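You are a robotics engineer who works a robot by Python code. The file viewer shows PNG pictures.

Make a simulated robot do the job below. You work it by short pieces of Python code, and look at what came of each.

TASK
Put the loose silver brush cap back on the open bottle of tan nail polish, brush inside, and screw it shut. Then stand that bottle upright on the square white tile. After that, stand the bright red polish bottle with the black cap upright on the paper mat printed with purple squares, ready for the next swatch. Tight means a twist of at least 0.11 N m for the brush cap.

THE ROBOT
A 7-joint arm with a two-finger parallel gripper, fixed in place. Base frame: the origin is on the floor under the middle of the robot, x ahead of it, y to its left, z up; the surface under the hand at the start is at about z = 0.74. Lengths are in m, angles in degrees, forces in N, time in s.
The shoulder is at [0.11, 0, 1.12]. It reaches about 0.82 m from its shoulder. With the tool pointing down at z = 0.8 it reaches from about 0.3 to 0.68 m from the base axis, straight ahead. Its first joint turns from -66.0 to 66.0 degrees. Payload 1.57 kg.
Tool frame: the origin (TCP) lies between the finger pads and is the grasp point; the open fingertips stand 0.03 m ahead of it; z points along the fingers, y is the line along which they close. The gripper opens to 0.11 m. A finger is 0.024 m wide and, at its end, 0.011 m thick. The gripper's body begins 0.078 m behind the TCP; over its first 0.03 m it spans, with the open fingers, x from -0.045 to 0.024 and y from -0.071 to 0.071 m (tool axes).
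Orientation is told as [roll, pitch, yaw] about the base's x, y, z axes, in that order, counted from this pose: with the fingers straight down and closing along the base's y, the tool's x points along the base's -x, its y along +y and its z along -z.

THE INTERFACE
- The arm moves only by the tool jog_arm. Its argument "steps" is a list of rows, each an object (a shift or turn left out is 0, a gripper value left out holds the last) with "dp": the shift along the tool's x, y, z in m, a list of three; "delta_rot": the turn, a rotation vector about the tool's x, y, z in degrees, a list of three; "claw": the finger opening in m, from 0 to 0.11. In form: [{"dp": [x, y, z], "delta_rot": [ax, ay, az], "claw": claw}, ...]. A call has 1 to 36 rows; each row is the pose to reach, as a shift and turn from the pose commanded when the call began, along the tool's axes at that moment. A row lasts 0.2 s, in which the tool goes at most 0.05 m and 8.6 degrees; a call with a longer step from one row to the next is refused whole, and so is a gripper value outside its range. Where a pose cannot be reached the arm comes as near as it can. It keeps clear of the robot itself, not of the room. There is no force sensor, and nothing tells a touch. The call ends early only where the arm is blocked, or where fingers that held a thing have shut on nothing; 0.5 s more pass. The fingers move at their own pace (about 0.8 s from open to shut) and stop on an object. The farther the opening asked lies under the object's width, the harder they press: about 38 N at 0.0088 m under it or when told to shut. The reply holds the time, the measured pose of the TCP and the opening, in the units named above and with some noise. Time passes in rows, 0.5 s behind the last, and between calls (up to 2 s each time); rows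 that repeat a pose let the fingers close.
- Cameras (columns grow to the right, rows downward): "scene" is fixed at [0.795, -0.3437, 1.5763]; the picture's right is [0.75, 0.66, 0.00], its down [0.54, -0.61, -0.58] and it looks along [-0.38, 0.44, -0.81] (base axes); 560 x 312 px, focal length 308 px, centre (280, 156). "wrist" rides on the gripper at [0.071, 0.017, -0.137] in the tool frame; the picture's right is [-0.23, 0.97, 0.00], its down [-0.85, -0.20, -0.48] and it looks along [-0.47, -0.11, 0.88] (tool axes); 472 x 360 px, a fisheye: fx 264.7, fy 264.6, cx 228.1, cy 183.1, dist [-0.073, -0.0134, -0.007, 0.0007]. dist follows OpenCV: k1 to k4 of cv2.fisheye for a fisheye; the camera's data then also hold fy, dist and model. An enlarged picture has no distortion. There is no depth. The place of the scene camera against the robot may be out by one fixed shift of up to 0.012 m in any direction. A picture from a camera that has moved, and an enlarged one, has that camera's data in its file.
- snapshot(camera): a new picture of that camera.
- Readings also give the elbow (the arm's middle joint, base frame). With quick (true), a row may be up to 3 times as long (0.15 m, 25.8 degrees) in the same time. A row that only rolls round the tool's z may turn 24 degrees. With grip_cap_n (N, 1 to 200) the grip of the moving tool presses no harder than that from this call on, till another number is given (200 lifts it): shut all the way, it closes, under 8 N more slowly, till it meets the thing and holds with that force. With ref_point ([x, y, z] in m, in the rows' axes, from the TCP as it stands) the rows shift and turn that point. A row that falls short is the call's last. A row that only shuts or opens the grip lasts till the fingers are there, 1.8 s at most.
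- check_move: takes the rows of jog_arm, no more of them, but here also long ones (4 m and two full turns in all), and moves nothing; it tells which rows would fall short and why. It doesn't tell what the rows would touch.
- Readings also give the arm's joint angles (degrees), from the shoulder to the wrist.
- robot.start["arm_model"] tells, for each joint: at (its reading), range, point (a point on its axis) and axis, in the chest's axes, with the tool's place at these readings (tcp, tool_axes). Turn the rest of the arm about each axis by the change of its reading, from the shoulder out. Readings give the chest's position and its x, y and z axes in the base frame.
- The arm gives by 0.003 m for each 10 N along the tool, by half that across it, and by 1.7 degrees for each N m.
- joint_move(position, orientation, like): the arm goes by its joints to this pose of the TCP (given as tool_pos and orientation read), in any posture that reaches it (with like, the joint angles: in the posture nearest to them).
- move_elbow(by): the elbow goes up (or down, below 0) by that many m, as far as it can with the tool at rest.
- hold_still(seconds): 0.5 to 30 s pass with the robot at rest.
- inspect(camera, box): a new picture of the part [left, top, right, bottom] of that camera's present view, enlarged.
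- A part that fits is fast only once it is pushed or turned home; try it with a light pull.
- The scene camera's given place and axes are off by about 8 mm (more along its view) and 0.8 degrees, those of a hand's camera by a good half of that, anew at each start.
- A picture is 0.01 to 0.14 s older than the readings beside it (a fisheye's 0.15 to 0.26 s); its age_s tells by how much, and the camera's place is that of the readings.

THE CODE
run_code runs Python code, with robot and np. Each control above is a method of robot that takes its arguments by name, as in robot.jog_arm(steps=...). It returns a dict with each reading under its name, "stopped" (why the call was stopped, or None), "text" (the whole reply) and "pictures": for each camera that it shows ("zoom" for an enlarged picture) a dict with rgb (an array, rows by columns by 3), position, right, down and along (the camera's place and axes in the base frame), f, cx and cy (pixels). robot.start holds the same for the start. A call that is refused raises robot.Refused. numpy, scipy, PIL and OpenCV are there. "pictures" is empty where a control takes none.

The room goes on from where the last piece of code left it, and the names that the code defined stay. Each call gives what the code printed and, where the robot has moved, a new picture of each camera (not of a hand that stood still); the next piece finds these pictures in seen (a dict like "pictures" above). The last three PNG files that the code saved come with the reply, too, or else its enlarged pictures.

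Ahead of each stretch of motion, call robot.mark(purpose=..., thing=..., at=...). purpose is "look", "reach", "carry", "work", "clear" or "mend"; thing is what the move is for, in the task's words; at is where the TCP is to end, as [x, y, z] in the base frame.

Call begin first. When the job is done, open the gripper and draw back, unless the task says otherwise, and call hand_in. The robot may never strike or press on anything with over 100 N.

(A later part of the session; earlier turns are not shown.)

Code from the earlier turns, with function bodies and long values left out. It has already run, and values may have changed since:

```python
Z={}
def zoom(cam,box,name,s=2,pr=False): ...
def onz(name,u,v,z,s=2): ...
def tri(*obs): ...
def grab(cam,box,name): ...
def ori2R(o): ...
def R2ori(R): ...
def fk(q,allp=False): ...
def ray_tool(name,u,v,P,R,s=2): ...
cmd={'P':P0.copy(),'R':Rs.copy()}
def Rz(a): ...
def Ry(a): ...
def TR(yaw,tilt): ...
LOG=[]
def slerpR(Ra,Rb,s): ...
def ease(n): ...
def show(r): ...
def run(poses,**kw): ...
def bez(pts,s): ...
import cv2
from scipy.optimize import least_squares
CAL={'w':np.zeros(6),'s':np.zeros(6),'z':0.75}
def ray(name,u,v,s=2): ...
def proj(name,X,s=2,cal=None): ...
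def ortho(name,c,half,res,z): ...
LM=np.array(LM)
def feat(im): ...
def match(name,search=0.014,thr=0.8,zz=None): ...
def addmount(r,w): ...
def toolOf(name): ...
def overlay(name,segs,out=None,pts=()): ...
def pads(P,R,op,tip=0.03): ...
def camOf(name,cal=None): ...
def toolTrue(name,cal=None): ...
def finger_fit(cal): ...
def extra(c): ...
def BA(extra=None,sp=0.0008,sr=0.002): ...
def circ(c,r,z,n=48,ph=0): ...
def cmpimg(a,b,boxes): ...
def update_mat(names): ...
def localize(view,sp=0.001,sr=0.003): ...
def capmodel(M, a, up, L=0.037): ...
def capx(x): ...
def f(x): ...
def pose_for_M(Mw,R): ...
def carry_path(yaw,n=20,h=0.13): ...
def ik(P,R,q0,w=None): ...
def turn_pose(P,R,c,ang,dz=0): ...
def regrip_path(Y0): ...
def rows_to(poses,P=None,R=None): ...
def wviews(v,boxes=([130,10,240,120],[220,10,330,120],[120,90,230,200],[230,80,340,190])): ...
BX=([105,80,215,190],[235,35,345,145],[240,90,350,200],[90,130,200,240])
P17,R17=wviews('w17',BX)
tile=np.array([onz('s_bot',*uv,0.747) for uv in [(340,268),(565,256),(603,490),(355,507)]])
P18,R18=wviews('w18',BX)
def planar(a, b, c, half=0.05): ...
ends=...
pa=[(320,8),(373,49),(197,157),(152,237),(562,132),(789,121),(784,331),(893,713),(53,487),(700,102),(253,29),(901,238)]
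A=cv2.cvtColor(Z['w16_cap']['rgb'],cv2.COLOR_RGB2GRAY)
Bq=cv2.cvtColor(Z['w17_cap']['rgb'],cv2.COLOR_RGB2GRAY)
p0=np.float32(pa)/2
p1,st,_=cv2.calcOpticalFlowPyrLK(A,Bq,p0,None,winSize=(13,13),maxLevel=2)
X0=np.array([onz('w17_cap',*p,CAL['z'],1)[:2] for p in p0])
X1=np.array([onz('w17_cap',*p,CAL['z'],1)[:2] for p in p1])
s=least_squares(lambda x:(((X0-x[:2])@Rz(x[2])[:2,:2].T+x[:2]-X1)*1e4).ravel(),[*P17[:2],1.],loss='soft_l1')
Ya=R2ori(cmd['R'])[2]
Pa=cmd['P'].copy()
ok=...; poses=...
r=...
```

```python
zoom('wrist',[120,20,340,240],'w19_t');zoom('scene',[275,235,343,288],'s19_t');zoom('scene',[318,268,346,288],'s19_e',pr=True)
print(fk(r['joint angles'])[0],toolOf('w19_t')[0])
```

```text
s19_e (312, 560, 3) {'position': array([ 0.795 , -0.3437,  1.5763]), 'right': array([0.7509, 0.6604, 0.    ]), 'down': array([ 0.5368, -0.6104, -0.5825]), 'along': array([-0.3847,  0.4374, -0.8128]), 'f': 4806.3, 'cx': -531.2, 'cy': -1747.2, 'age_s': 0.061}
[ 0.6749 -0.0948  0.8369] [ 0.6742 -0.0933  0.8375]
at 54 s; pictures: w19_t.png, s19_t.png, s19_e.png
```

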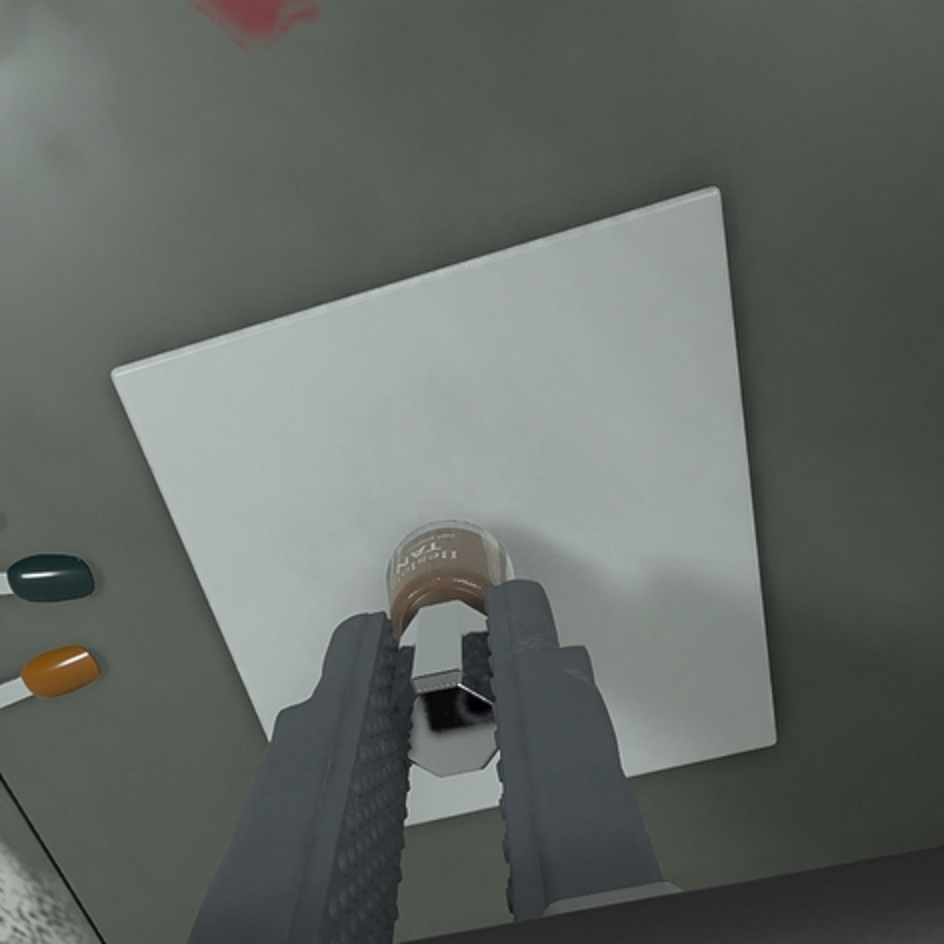

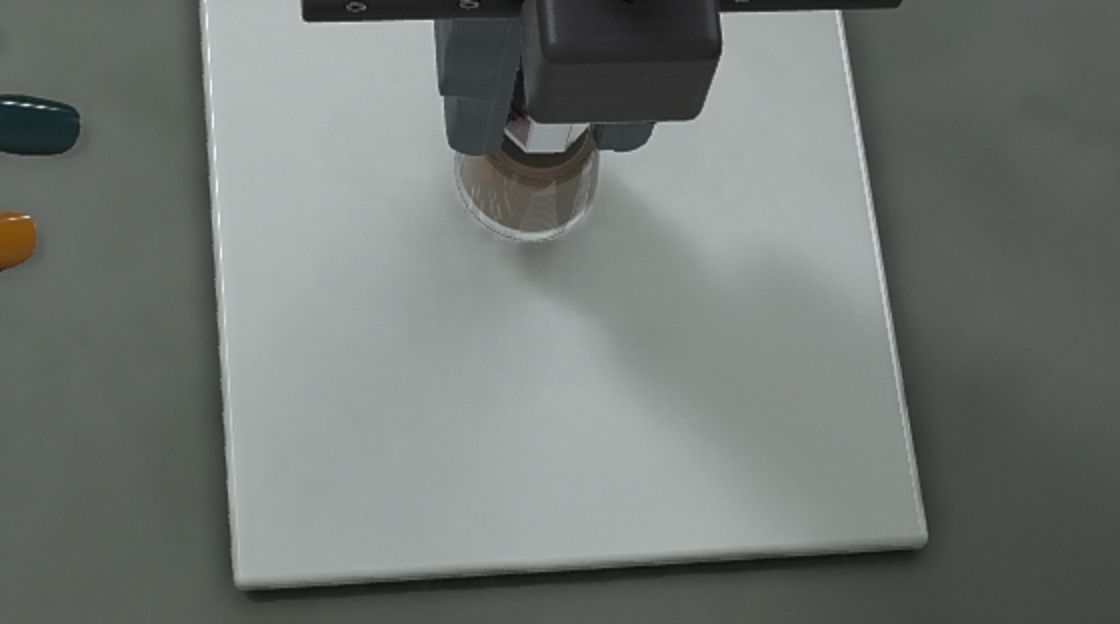

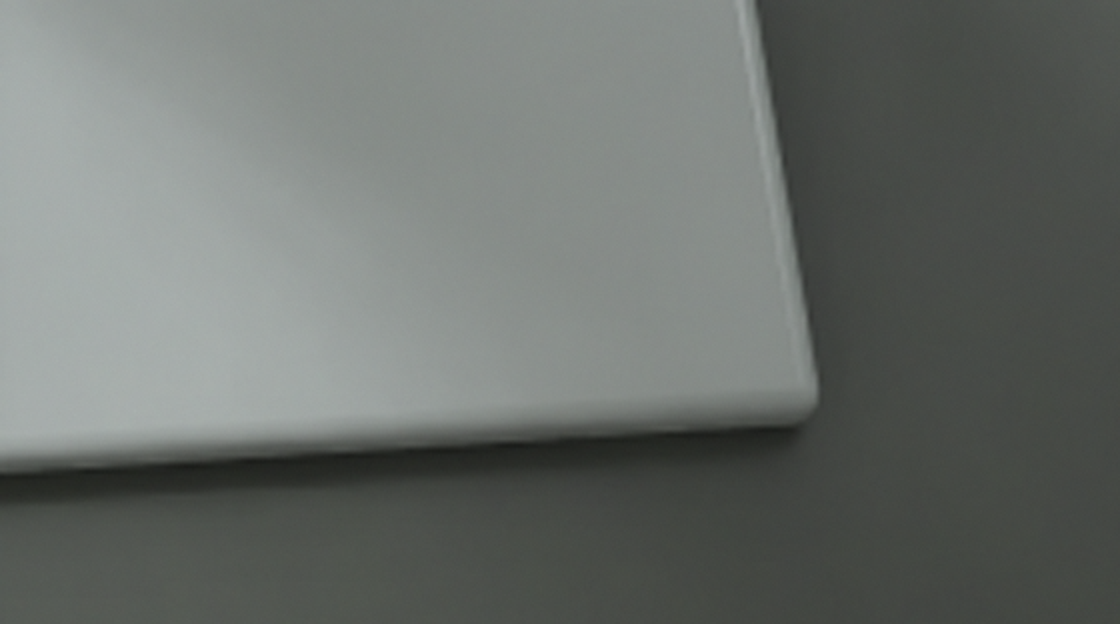

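```python
for a,b in [((112,375),(312,104)),((719,192),(724,82)),((776,743),(796,514))]: print(tri(('w19_t',*a),('s18_tile',*b)))
print('stain',tri(('w19_t',256,15),('s_bot',421,180)),'nail',tri(('w19_t',98,665),('s18_tile',204,312)),tri(('w19_t',94,578),('s18_tile',235,240)))
print(toolTrue('w19_t')[0],P17)
print('edge',onz('s19_e',700,403,0.747),[onz('s19_e',700,432,z) for z in(0.74,0.742)])
```

```text
(array([ 0.5779, -0.096 ,  0.7418]), [0.0007, 0.0007])
(array([0.6851, 0.0112, 0.7396]), [0.0005, 0.0005])
(array([ 0.7914, -0.096 ,  0.7419]), [0.0003, 0.0003])
stain (array([ 0.5805, -0.013 ,  0.7477]), [0.0013, 0.0013]) nail (array([ 0.5999, -0.1763,  0.74  ]), [0.0004, 0.0004]) (array([ 0.5905, -0.1507,  0.7399]), [0.0007, 0.0007])
[ 0.6742 -0.0933  0.8375] [0.4161 0.0911 0.8123]
edge [ 0.7841 -0.1042  0.747 ] [array([ 0.7852, -0.104 ,  0.74  ]), array([ 0.7853, -0.1045,  0.742 ])]
at 54 s; pictures: none, as the robot has not moved
```

```python
Pa=cmd['P'].copy();Rc=cmd['R'].copy()
poses=[(Pa-[0,0,z],Rc) for z in(0.004,0.009,0.013,0.016,0.018,0.0195,0.02)]
r=run(poses)
print(fk(r['joint angles'])[0])
zoom('wrist',[170,115,290,235],'w20_cap');zoom('scene',[275,235,343,288],'s20_t');print(toolOf('w20_cap')[0],r['chest axes'],LOG[-2]['chest axes'])
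```

```text
stopped None t 55.3 pos [0.675, -0.0961, 0.8205] ori [0.0, -0.2, -46.8] open 0.0189 q [7.2, 82.6, 9.1, 33.0, -10.1, 64.7, 45.1]
  cmd [ 0.675 -0.095  0.82 ] [  0.       0.     -46.7528] err mm [ 0.  -1.1  0.5]
[ 0.6755 -0.0965  0.8204]
[ 0.6746 -0.0957  0.8202] [[1.0, 0.0, 0.0001], [0.0, 1.0, 0.0], [-0.0001, 0.0, 1.0]] [[1.0, 0.0, 0.0], [0.0, 1.0, 0.0], [0.0, 0.0, 1.0]]
at 55 s; pictures: scene, wrist, w20_cap.png, s20_t.png
```

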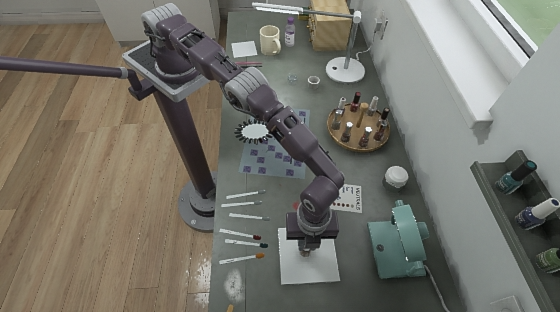

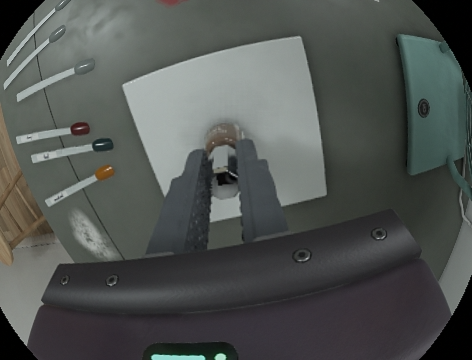

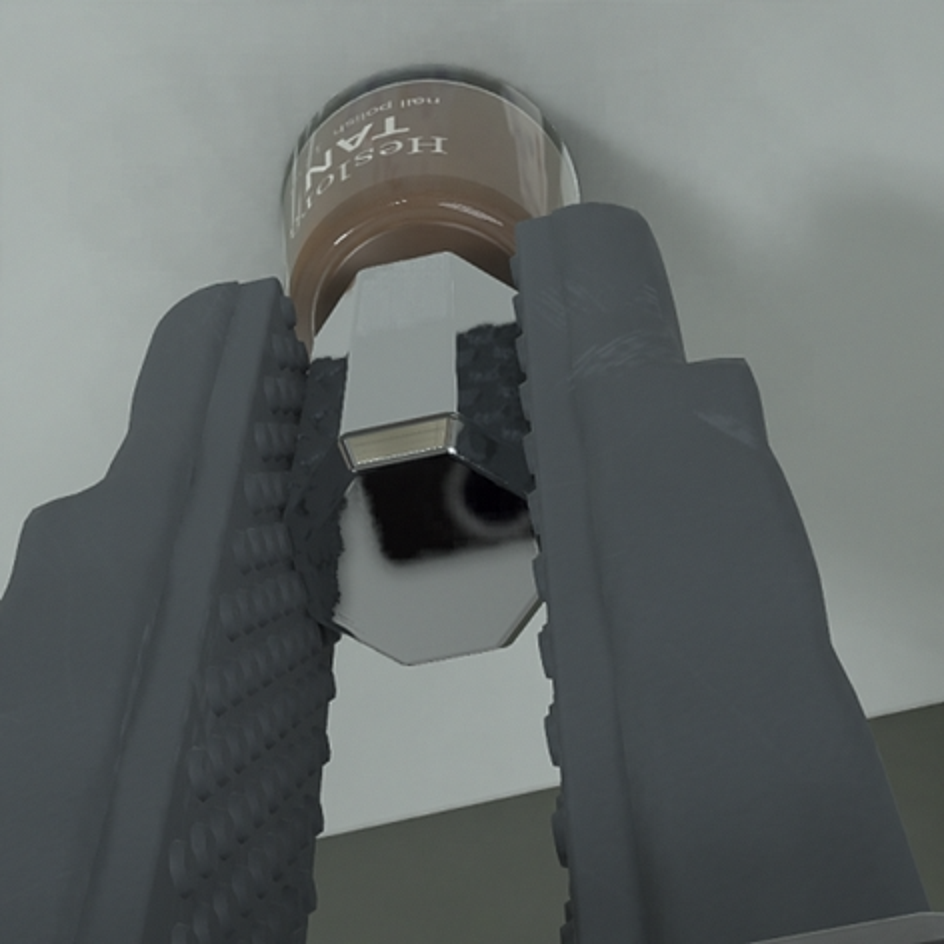

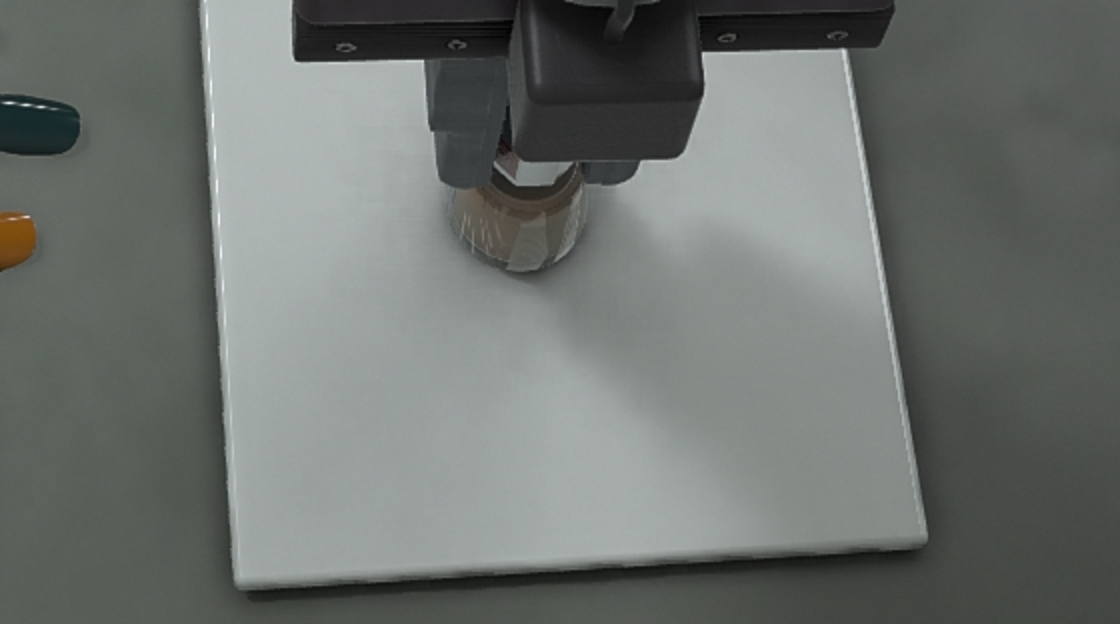

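```python
zoom('scene',[335,86,390,122],'s20_red')
print('wall',onz('s_tray',352,0,0.74,1),onz('s_tray',470,312,0.74,1))
zf=0.8377-0.078
kb=onz('s5_tray',463,200,zf);print('post base',kb)
for z in(0.86,0.87,0.88,0.89): print(z,onz('s_tray',296,104,z,1))
print('white',onz('s_tray',341,71,0.839,1),'nude',onz('s_tray',385,115,0.8408,1))
RB=np.array([0.4884,0.4114,0.8408])
Pa=cmd['P'].copy();Ya=R2ori(cmd['R'])[2]
Ph=np.array([0.487,0.4125,0.915])
def to_red():
    Pb=Pa+[0,0,0.002]
    poses=[(Pb,TR(Ya,0)),(Pb,TR(Ya,0),0.04),(Pb+[0,0,0.008],TR(Ya,0)),(Pb+[0,0,0.024],TR(Ya,0)),(Pb+[-0.001,0.001,0.046],TR(Ya,0))]
    Pc=poses[-1][0];n=20
    for t in np.arange(1,n+1)/n:
        s=t+0.6*t*t*(1-t)
        poses.append((bez([Pc,Pc+[-0.02,0.03,0.13],Ph+[0.0,-0.16,0.08],Ph],s),TR(Ya+(44-Ya)*(3*t*t-2*t**3),0)))
    return poses
poses=to_red()
for p in poses[4::2]: print(p[0])
print(max(np.linalg.norm(a[0]-b[0]) for a,b in zip(poses[:-1],poses[1:])))
print(robot.check_move(steps=rows_to(poses+[(Ph-[0,0,0.08],TR(44,0)),(Ph+[0,0,0.03],TR(44,0))]))['text'])
```

```text
wall [0.4634 0.6376 0.74  ] [0.7415 0.3641 0.74  ]
post base [0.5432 0.3595 0.7597]
0.86 [0.5443 0.3541 0.86  ]
0.87 [0.5479 0.3442 0.87  ]
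0.88 [0.5516 0.3343 0.88  ]
0.89 [0.5552 0.3244 0.89  ]
white [0.5443 0.4343 0.839 ] nude [0.5997 0.4118 0.8408]
[ 0.674 -0.094  0.868]
[ 0.6631 -0.0755  0.9047]
[ 0.643  -0.0376  0.9349]
[0.6155 0.0174 0.9564]
[0.5843 0.0847 0.9683]
[0.5534 0.1577 0.971 ]
[0.5266 0.2295 0.9658]
[0.5065 0.294  0.9549]
[0.494  0.3471 0.941 ]
[0.4883 0.3866 0.9267]
[0.487  0.4125 0.915 ]
0.03976699769650558
every row is in reach
at 55 s; pictures: scene, wrist, s20_red.png
```

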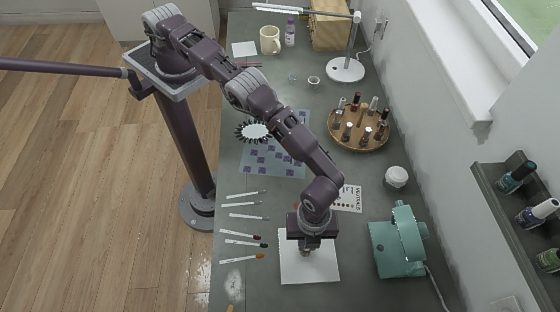

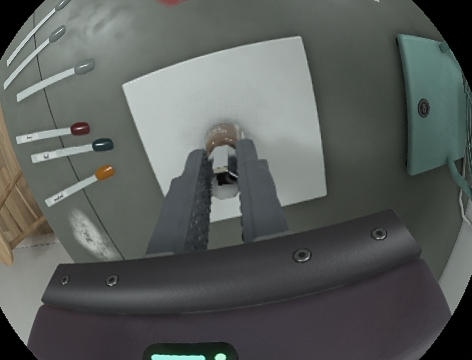

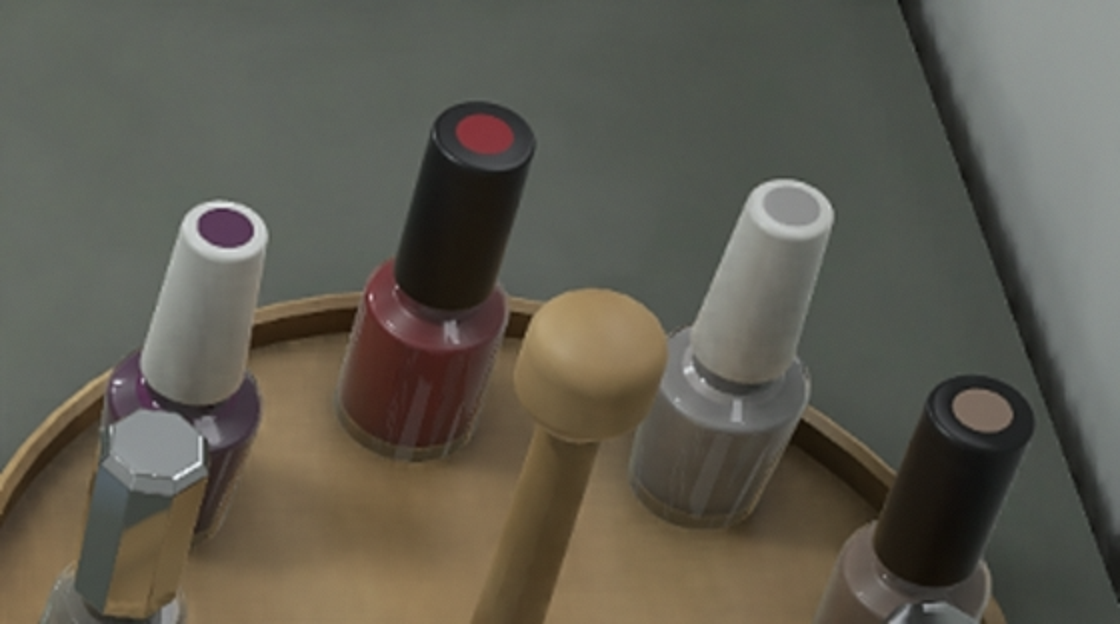

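```python
zoom('scene',[380,0,560,180],'s20_sill',pr=True)
nw=np.array([0.701,0.713,0]);dw=0.7795
def onwall(name,u,v,s=1):
    o,d=ray(name,u,v,s);return o+d*(dw-o@nw)/(d@nw)
Xw=onwall('s_all',492,122);print(Xw)
for uv in[(465,123),(413,0)]:
    X=onz('s_all',*uv,Xw[2],1);print(X,dw-X@nw)
q=r['joint angles']
for p in poses+[(Ph-[0,0,0.08],TR(44,0))]:
    q=ik(p[0],p[1],q);pts=fk(q,True)[2]
print(q.round(0),pts[3:],dw-pts[3:]@nw)
```

```text
s20_sill (312, 560, 3) {'position': array([ 0.795 , -0.3437,  1.5763]), 'right': array([0.7509, 0.6604, 0.    ]), 'down': array([ 0.5368, -0.6104, -0.5825]), 'along': array([-0.3847,  0.4374, -0.8128]), 'f': 534.0, 'cx': 74.7, 'cy': 270.4, 'age_s': 0.099}
[0.8494 0.2582 1.0961]
[0.809  0.2184 1.0961] 0.05662433836709335
[0.5011 0.5877 1.0961] 0.009190798694861946
[-44.  76.  24.  51. -27.  58.  21.] [[0.3422 0.2375 1.1803]
 [0.3862 0.3039 1.1594]
 [0.487  0.4125 1.072 ]
 [0.487  0.4125 1.008 ]] [0.3703 0.2921 0.144  0.144 ]
at 55 s; pictures: s20_sill.png
```

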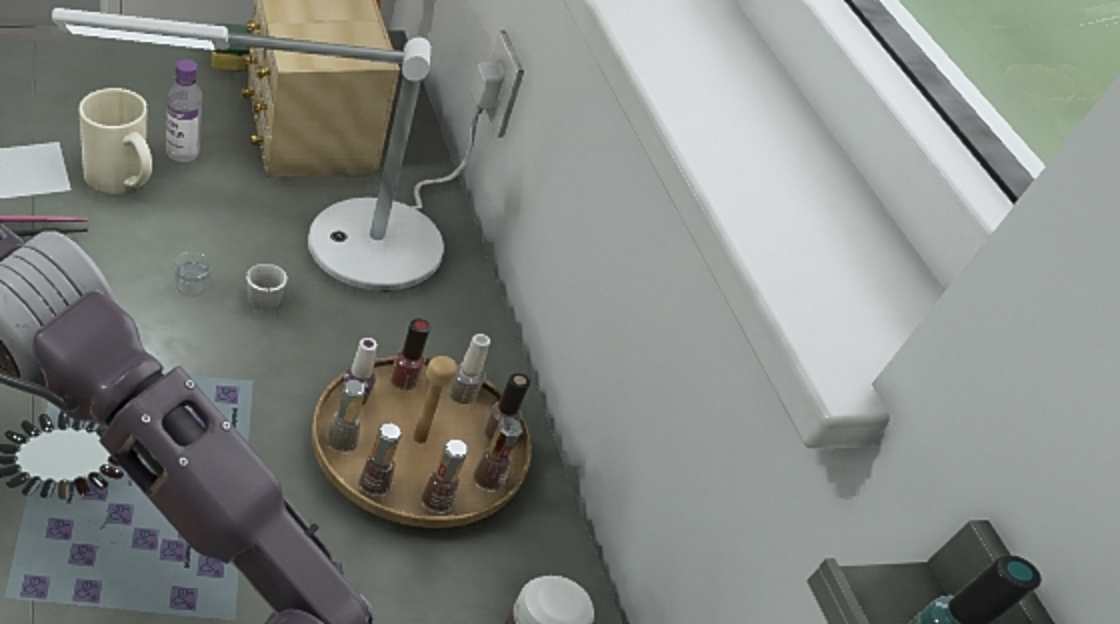

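```python
Rr=TR(44,-10)
Pgr=np.array([RB[0]-0.0008,RB[1]+0.0008,0.827])-0.012*Rr[:,2]
Ph=Pgr+[0,0,0.062]
def to_red():
    Pb=Pa+[0,0,0.002]
    poses=[(Pb,TR(Ya,0)),(Pb,TR(Ya,0),0.04),(Pb+[0,0,0.008],TR(Ya,0)),(Pb+[0,0,0.024],TR(Ya,0)),(Pb+[-0.001,0.001,0.046],TR(Ya,0))]
    Pc=poses[-1][0];n=21
    for t in np.arange(1,n+1)/n:
        s=t+0.85*t*t*(1-t);k=3*t*t-2*t**3
        poses.append((bez([Pc,Pc+[-0.02,0.03,0.12],Ph+[-0.01,-0.14,0.09],Ph],s),TR(Ya+(44-Ya)*k,-10*k)))
    return poses
poses=to_red()
print([p[0].round(3).tolist() for p in poses[-10:]])
ck=robot.check_move(steps=rows_to(poses+[(Pgr,Rr),(Pgr+[0,0,0.1],Rr)]))['text'];print(ck)
if ck.startswith('every'):
    robot.mark(purpose='clear',thing='tan polish bottle on the white tile',at=poses[4][0].tolist())
    r=run(poses[:5])
    if r['stopped'] is None:
        robot.mark(purpose='reach',thing='bright red polish bottle with the black cap',at=Pgr.tolist())
        r=run(poses[5:])
        zoom('wrist',[150,110,300,260],'w21_red');zoom('scene',[335,80,390,122],'s21_red');zoom('scene',[275,222,343,288],'s21_t')
```

```text
[[0.521, 0.24, 0.957], [0.51, 0.273, 0.951], [0.501, 0.303, 0.945], [0.495, 0.33, 0.937], [0.49, 0.352, 0.929], [0.487, 0.371, 0.922], [0.486, 0.387, 0.914], [0.486, 0.398, 0.908], [0.486, 0.406, 0.904], [0.486, 0.411, 0.901]]
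every row is in reach
stopped None t 57.0 pos [0.6733, -0.0959, 0.8666] ori [0.0, -0.2, -46.8] open 0.0401 q [7.2, 75.6, 8.1, 38.4, -8.8, 66.1, 45.2]
  cmd [ 0.674 -0.094  0.868] [  0.       0.     -46.7528] err mm [-0.7 -1.9 -1.4]
stopped None t 61.7 pos [0.4871, 0.4105, 0.9013] ori [-0.1, -10.1, 43.8] open 0.0401 q [-43.4, 59.7, 18.5, 73.7, -27.3, 40.9, 27.6]
  cmd [0.4861 0.4108 0.9008] [  0. -10.  44.] err mm [ 0.9989 -0.2525  0.4823]
at 62 s; pictures: scene, wrist, w21_red.png, s21_red.png, s21_t.png
```

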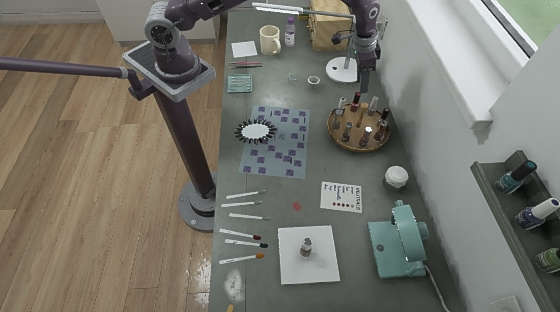

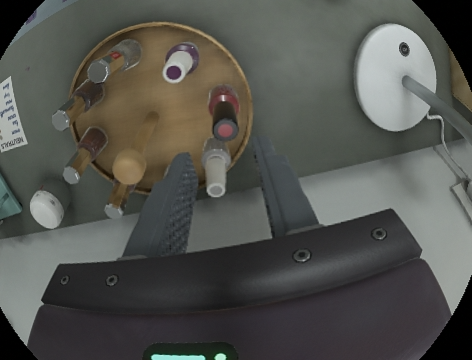

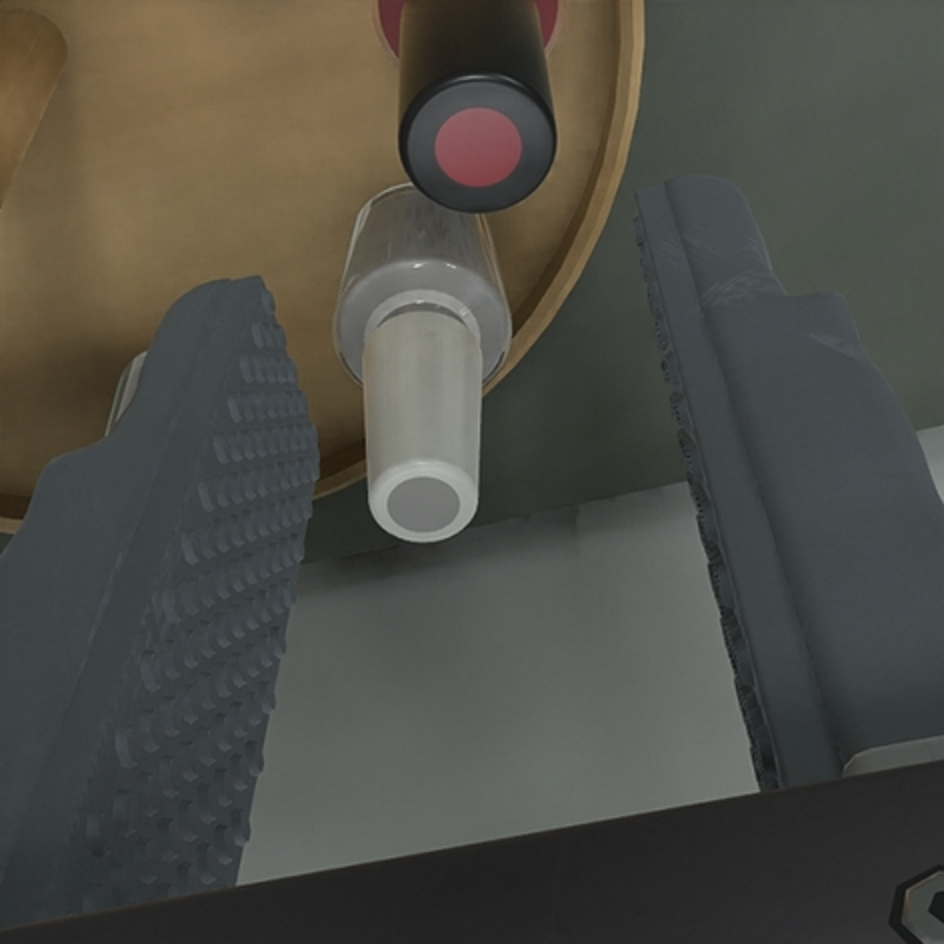

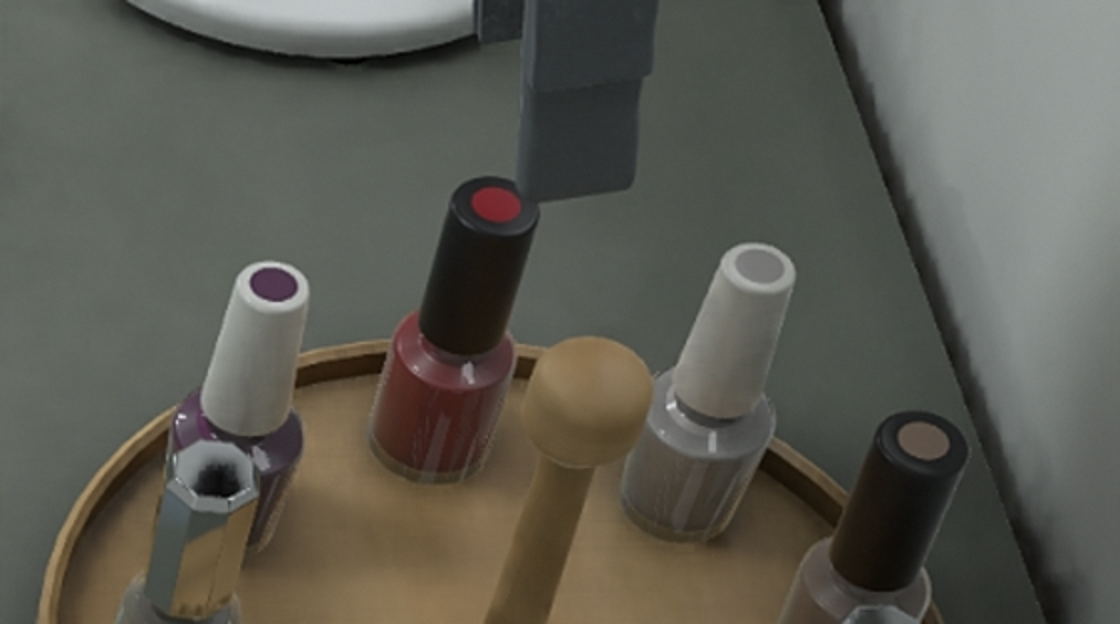

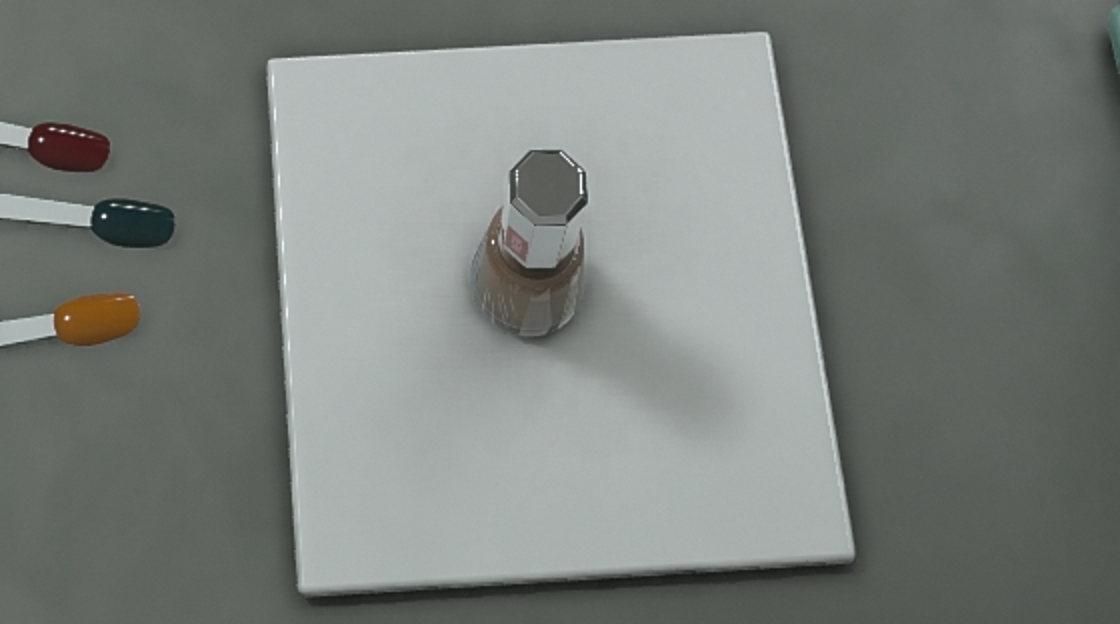

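```python
zoom('wrist',[190,78,260,148],'w21_lab')
X,e=tri(('w21_red',478,147),('s21_red',496,204));print(X,e,RB)
P21,R21=toolTrue('w21_red');print(P21,fk(r['joint angles'])[0],cmd['P'])
print('rel',(X-P21)*1000, Rz(44).T@(X-P21)*1000)
print('white',tri(('w21_red',423,504),('s21_red',759,265)))
segs=[circ(X,.009,X[2]-0.001),circ(X,.009,X[2]-0.039),circ(X,.014,X[2]-0.081),circ(X,.0135,X[2]-0.047)]
overlay('s21_red',segs,'s21_ov');overlay('w21_lab',segs,'w21_ov')
```

```text
[0.4871 0.4134 0.8371] [0.0018, 0.0018] [0.4884 0.4114 0.8408]
[0.4872 0.4094 0.9001] [0.4871 0.4099 0.9004] [0.4861 0.4108 0.9008]
rel [ -0.0757   4.0068 -63.0323] [  2.7289   2.9348 -63.0323]
white (array([0.5431, 0.4364, 0.8372]), [0.0015, 0.0015])
at 62 s; pictures: w21_lab.png, s21_ov.png, w21_ov.png
```

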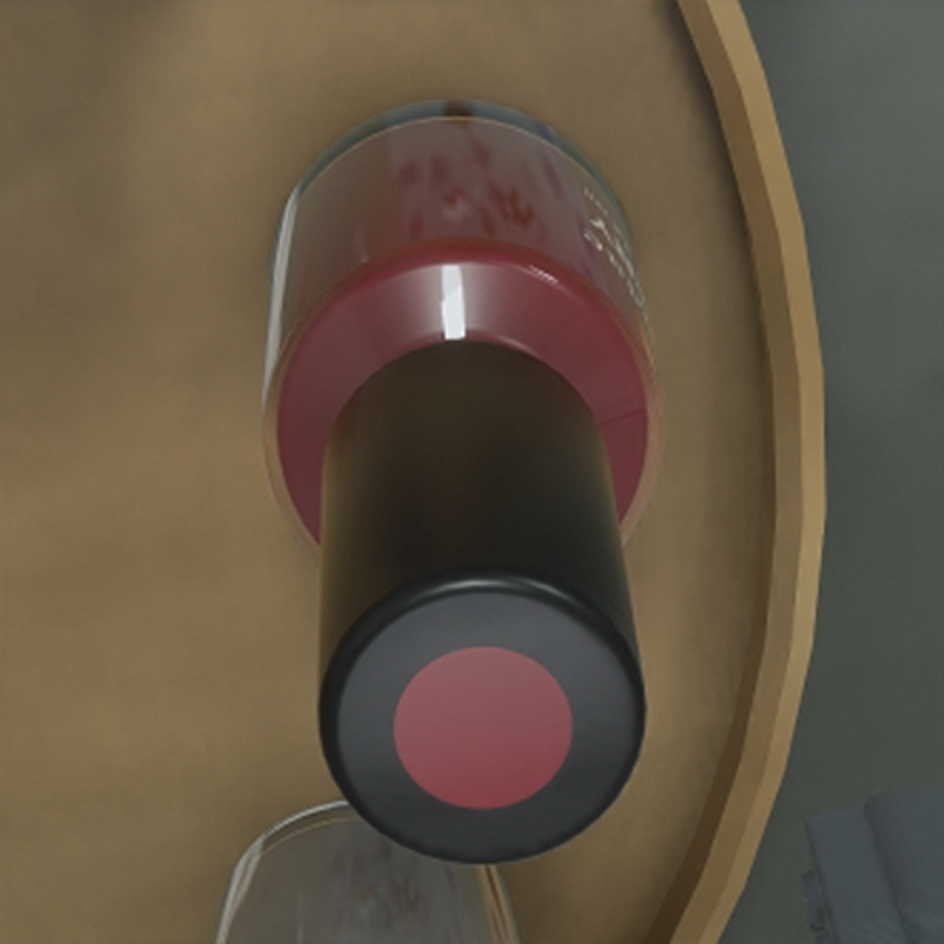

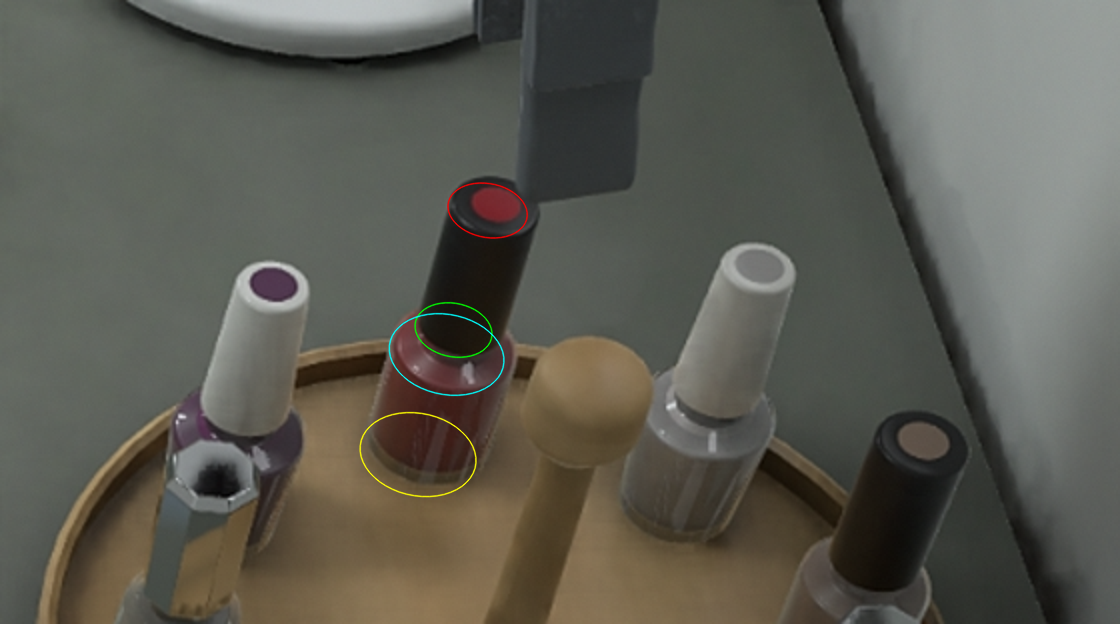

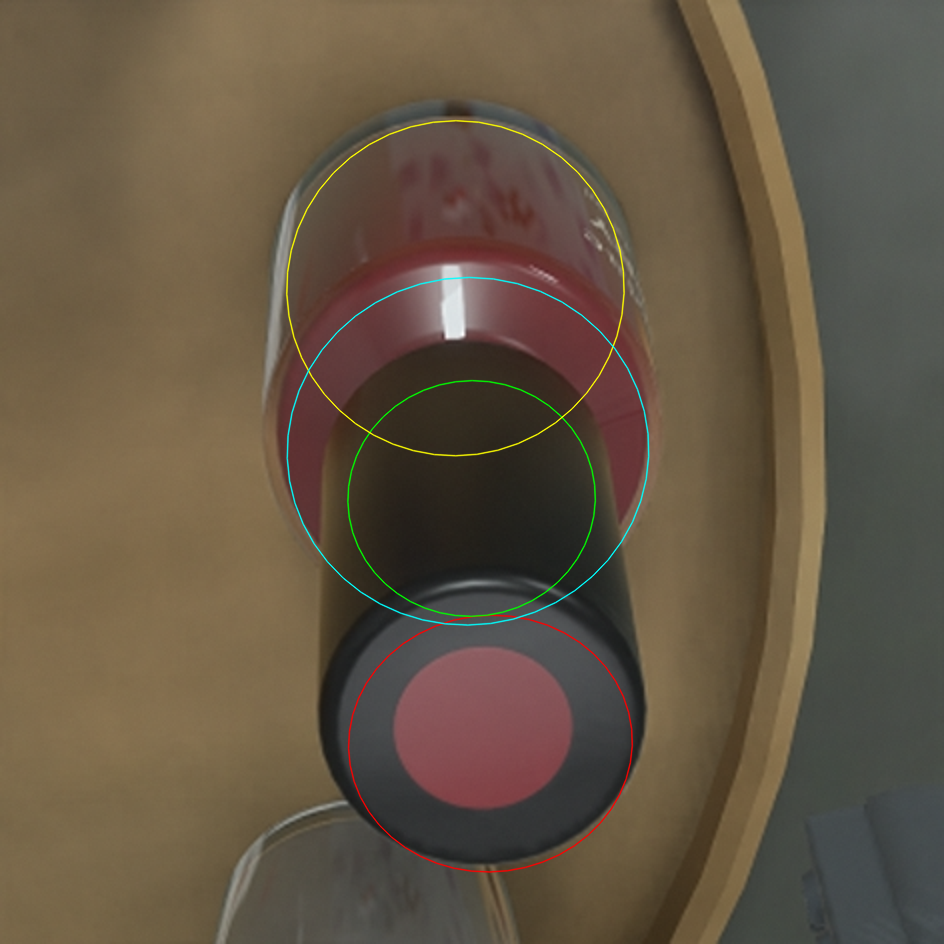

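```python
Pa=cmd['P'].copy();Pg2=Pgr+[-0.0022,0.0002,-0.001]
poses=[(Pa+(Pg2-Pa)*np.array([min(1,2*s),min(1,2*s),s]),Rr) for s in(0.1,0.28,0.5,0.72,0.88,0.97,1)]+[(Pg2,Rr,0.0)]
r=run(poses,grip_cap_n=20)
zg=fk(r['joint angles'])[0];print(zg)
zoom('wrist',[165,100,295,230],'w22_red');zoom('scene',[335,80,390,122],'s22_red')
cmpimg('s21_red','s22_red',[(135,145,18),(380,135,18),(460,222,18),(215,222,14)])
```

```text
stopped None t 64.7 pos [0.4847, 0.4112, 0.8378] ori [-0.1, -10.1, 43.8] open 0.0189 q [-45.2, 66.8, 15.3, 73.3, -28.6, 33.6, 29.4]
  cmd [0.4839 0.411  0.8378] [  0. -10.  44.] err mm [ 0.7989  0.2475 -0.0177]
[0.4851 0.4114 0.8372]
s21_red (135, 145) 0.08 -0.08 0.98
s21_red (380, 135) 0.4 -0.1 0.91
s21_red (460, 222) 0.02 0.12 0.99
s21_red (215, 222) 0.03 0.38 0.96
at 65 s; pictures: scene, wrist, w22_red.png, s22_red.png
```

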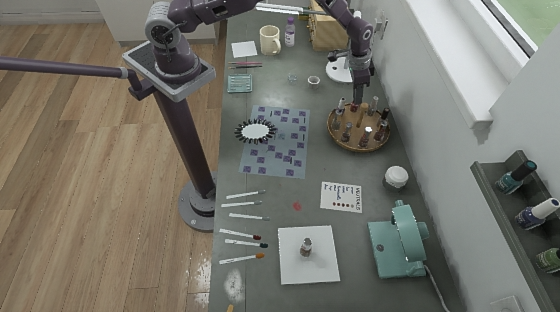

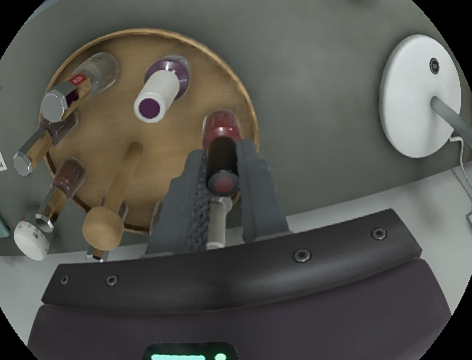

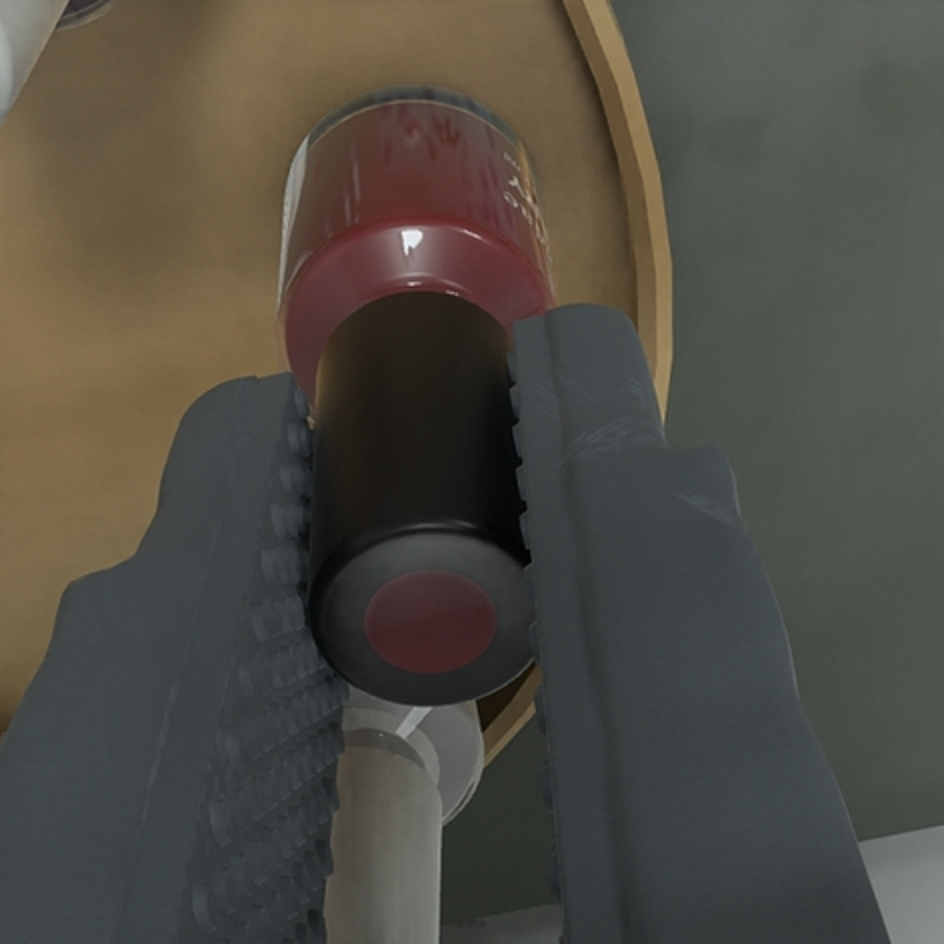

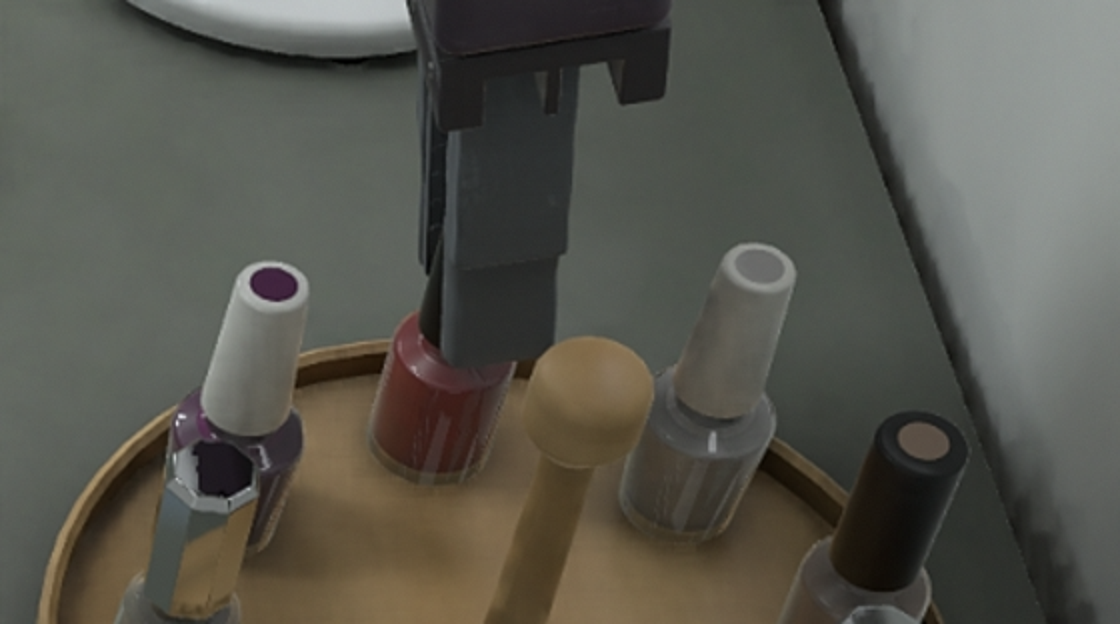

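```python
Pa=cmd['P'].copy();Pm=np.array([0.395,0.168,0.826]);n=20
ts=np.arange(1,n+1)/n;ss=0.15*ts+0.85*(3*ts**2-2*ts**3)
poses=[(bez([Pa,Pa+[0,0,0.11],Pa+[-0.045,0.0,0.17],Pm+[0,0.01,0.13],Pm],s),Rr) for s in ss]
for p in poses: print(p[0].round(3),'bottom',round(p[0][2]-0.078,3),'to plum',round(np.linalg.norm(p[0][:2]+[0.003,0]-[0.4653,0.3577]),3))
ck=robot.check_move(steps=rows_to(poses+[(Pm-[0,0,0.013],Rr)]))['text'];print(ck)
if ck.startswith('every'):
    robot.mark(purpose='carry',thing='bright red polish bottle to the paper mat with purple squares',at=[0.395,0.168,0.817])
    r=run(poses)
    zoom('wrist',[165,100,295,230],'w23_red');zoom('scene',[268,108,312,150],'s23_red')
    print(fk(r['joint angles'])[0]);cmpimg('w22_red','w23_red',[(215,310,30),(258,95,16)])
```

```text
[0.484 0.411 0.844] bottom 0.766 to plum 0.057
[0.484 0.411 0.854] bottom 0.776 to plum 0.057
[0.482 0.411 0.869] bottom 0.791 to plum 0.057
[0.48  0.41  0.885] bottom 0.807 to plum 0.055
[0.477 0.407 0.903] bottom 0.825 to plum 0.051
[0.472 0.402 0.92 ] bottom 0.842 to plum 0.045
[0.465 0.393 0.935] bottom 0.857 to plum 0.035
[0.458 0.379 0.947] bottom 0.869 to plum 0.022
[0.449 0.361 0.955] bottom 0.877 to plum 0.014
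[0.439 0.338 0.958] bottom 0.88 to plum 0.031
[0.43  0.311 0.955] bottom 0.877 to plum 0.057
[0.421 0.282 0.948] bottom 0.87 to plum 0.086
[0.413 0.253 0.935] bottom 0.857 to plum 0.115
[0.407 0.227 0.919] bottom 0.841 to plum 0.142
[0.402 0.205 0.9  ] bottom 0.822 to plum 0.164
[0.398 0.189 0.881] bottom 0.803 to plum 0.181
[0.396 0.178 0.862] bottom 0.784 to plum 0.192
[0.395 0.171 0.845] bottom 0.767 to plum 0.198
[0.395 0.169 0.833] bottom 0.755 to plum 0.201
[0.395 0.168 0.826] bottom 0.748 to plum 0.201
every row is in reach
stopped None t 69.2 pos [0.3947, 0.167, 0.827] ori [0.0, -10.0, 43.8] open 0.0189 q [-44.9, 53.4, -10.2, 137.3, -23.9, -22.1, 18.9]
  cmd [0.395 0.168 0.826] [  0. -10.  44.] err mm [-0.3 -1.   1. ]
[0.3956 0.1673 0.8266]
w22_red (215, 310) -3 6 -0.02
w22_red (258, 95) -0.77 -0.23 0.81
at 69 s; pictures: scene, wrist, w23_red.png, s23_red.png
```

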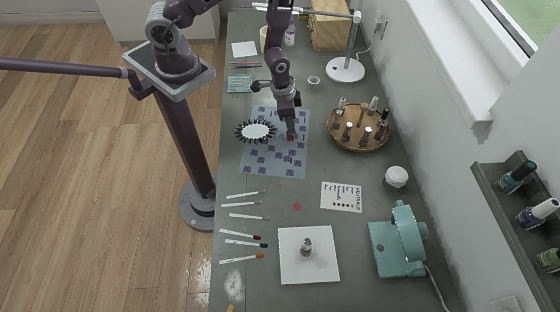

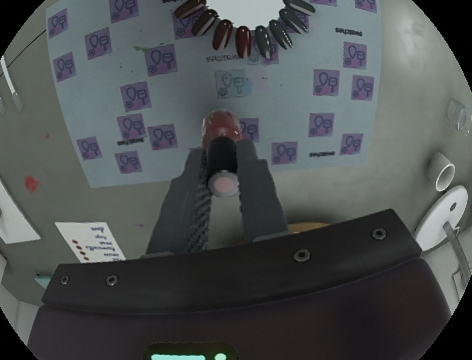

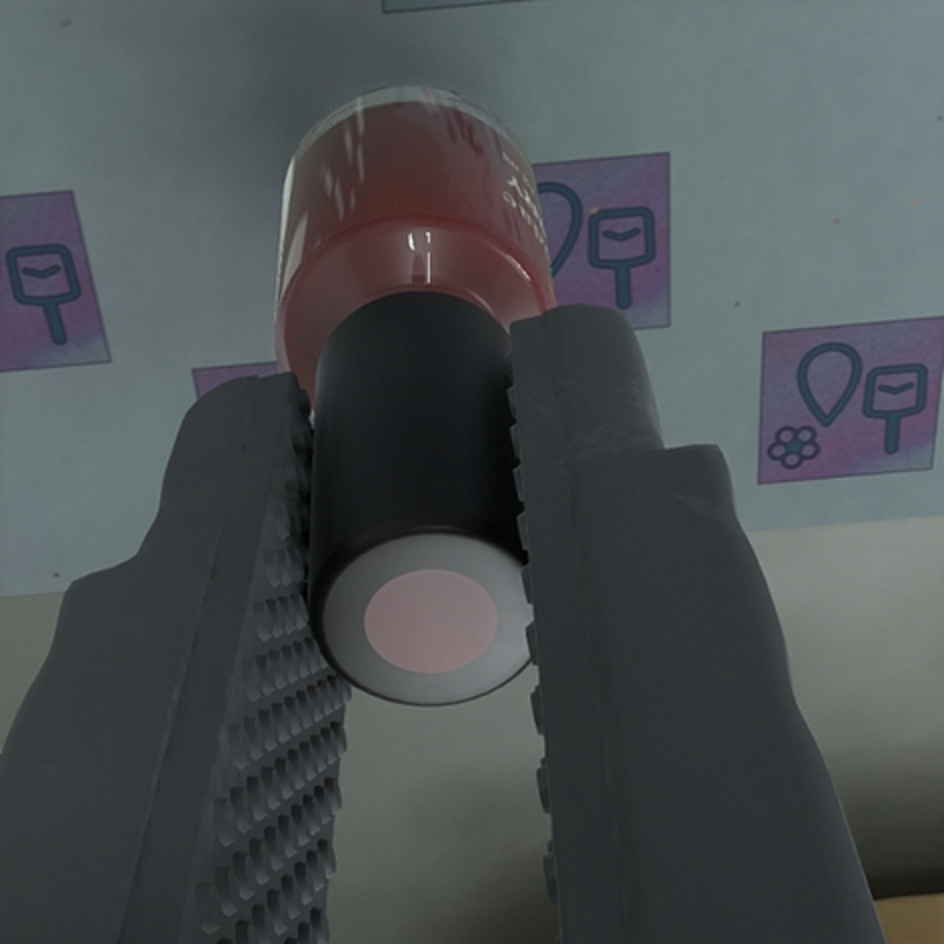

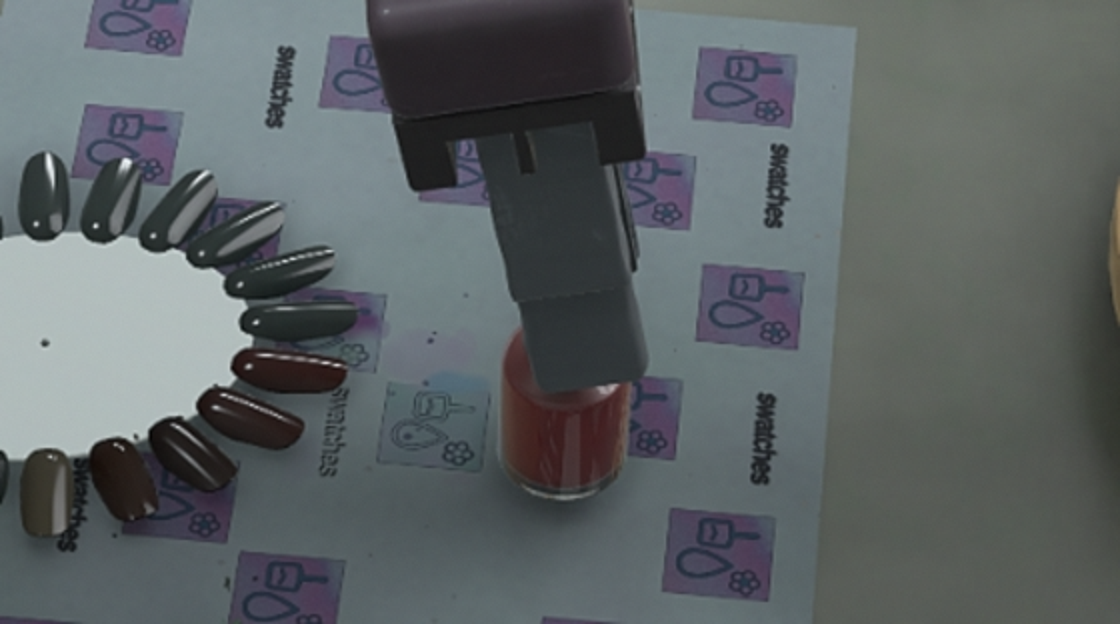

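```python
Pa=cmd['P'].copy()
poses=[(Pa-[0,0,z],Rr) for z in(0.003,0.006,0.0085,0.0102,0.011)]
r=run(poses)
zoom('wrist',[165,100,295,230],'w24_red');zoom('scene',[268,108,312,150],'s24_red')
print(fk(r['joint angles'])[0],toolOf('w24_red')[0],r['chest axes'])
```

```text
stopped None t 70.4 pos [0.3962, 0.1678, 0.8169] ori [0.0, -10.0, 43.7] open 0.0189 q [-45.1, 55.4, -10.2, 136.6, -23.2, -23.4, 18.6]
  cmd [0.395 0.168 0.815] [  0. -10.  44.] err mm [ 1.2 -0.2  1.9]
[0.3953 0.1683 0.817 ] [0.3956 0.1675 0.817 ] [[1.0, 0.0, 0.0001], [0.0, 1.0, 0.0], [-0.0001, 0.0, 1.0]]
at 71 s; pictures: scene, wrist, w24_red.png, s24_red.png
```

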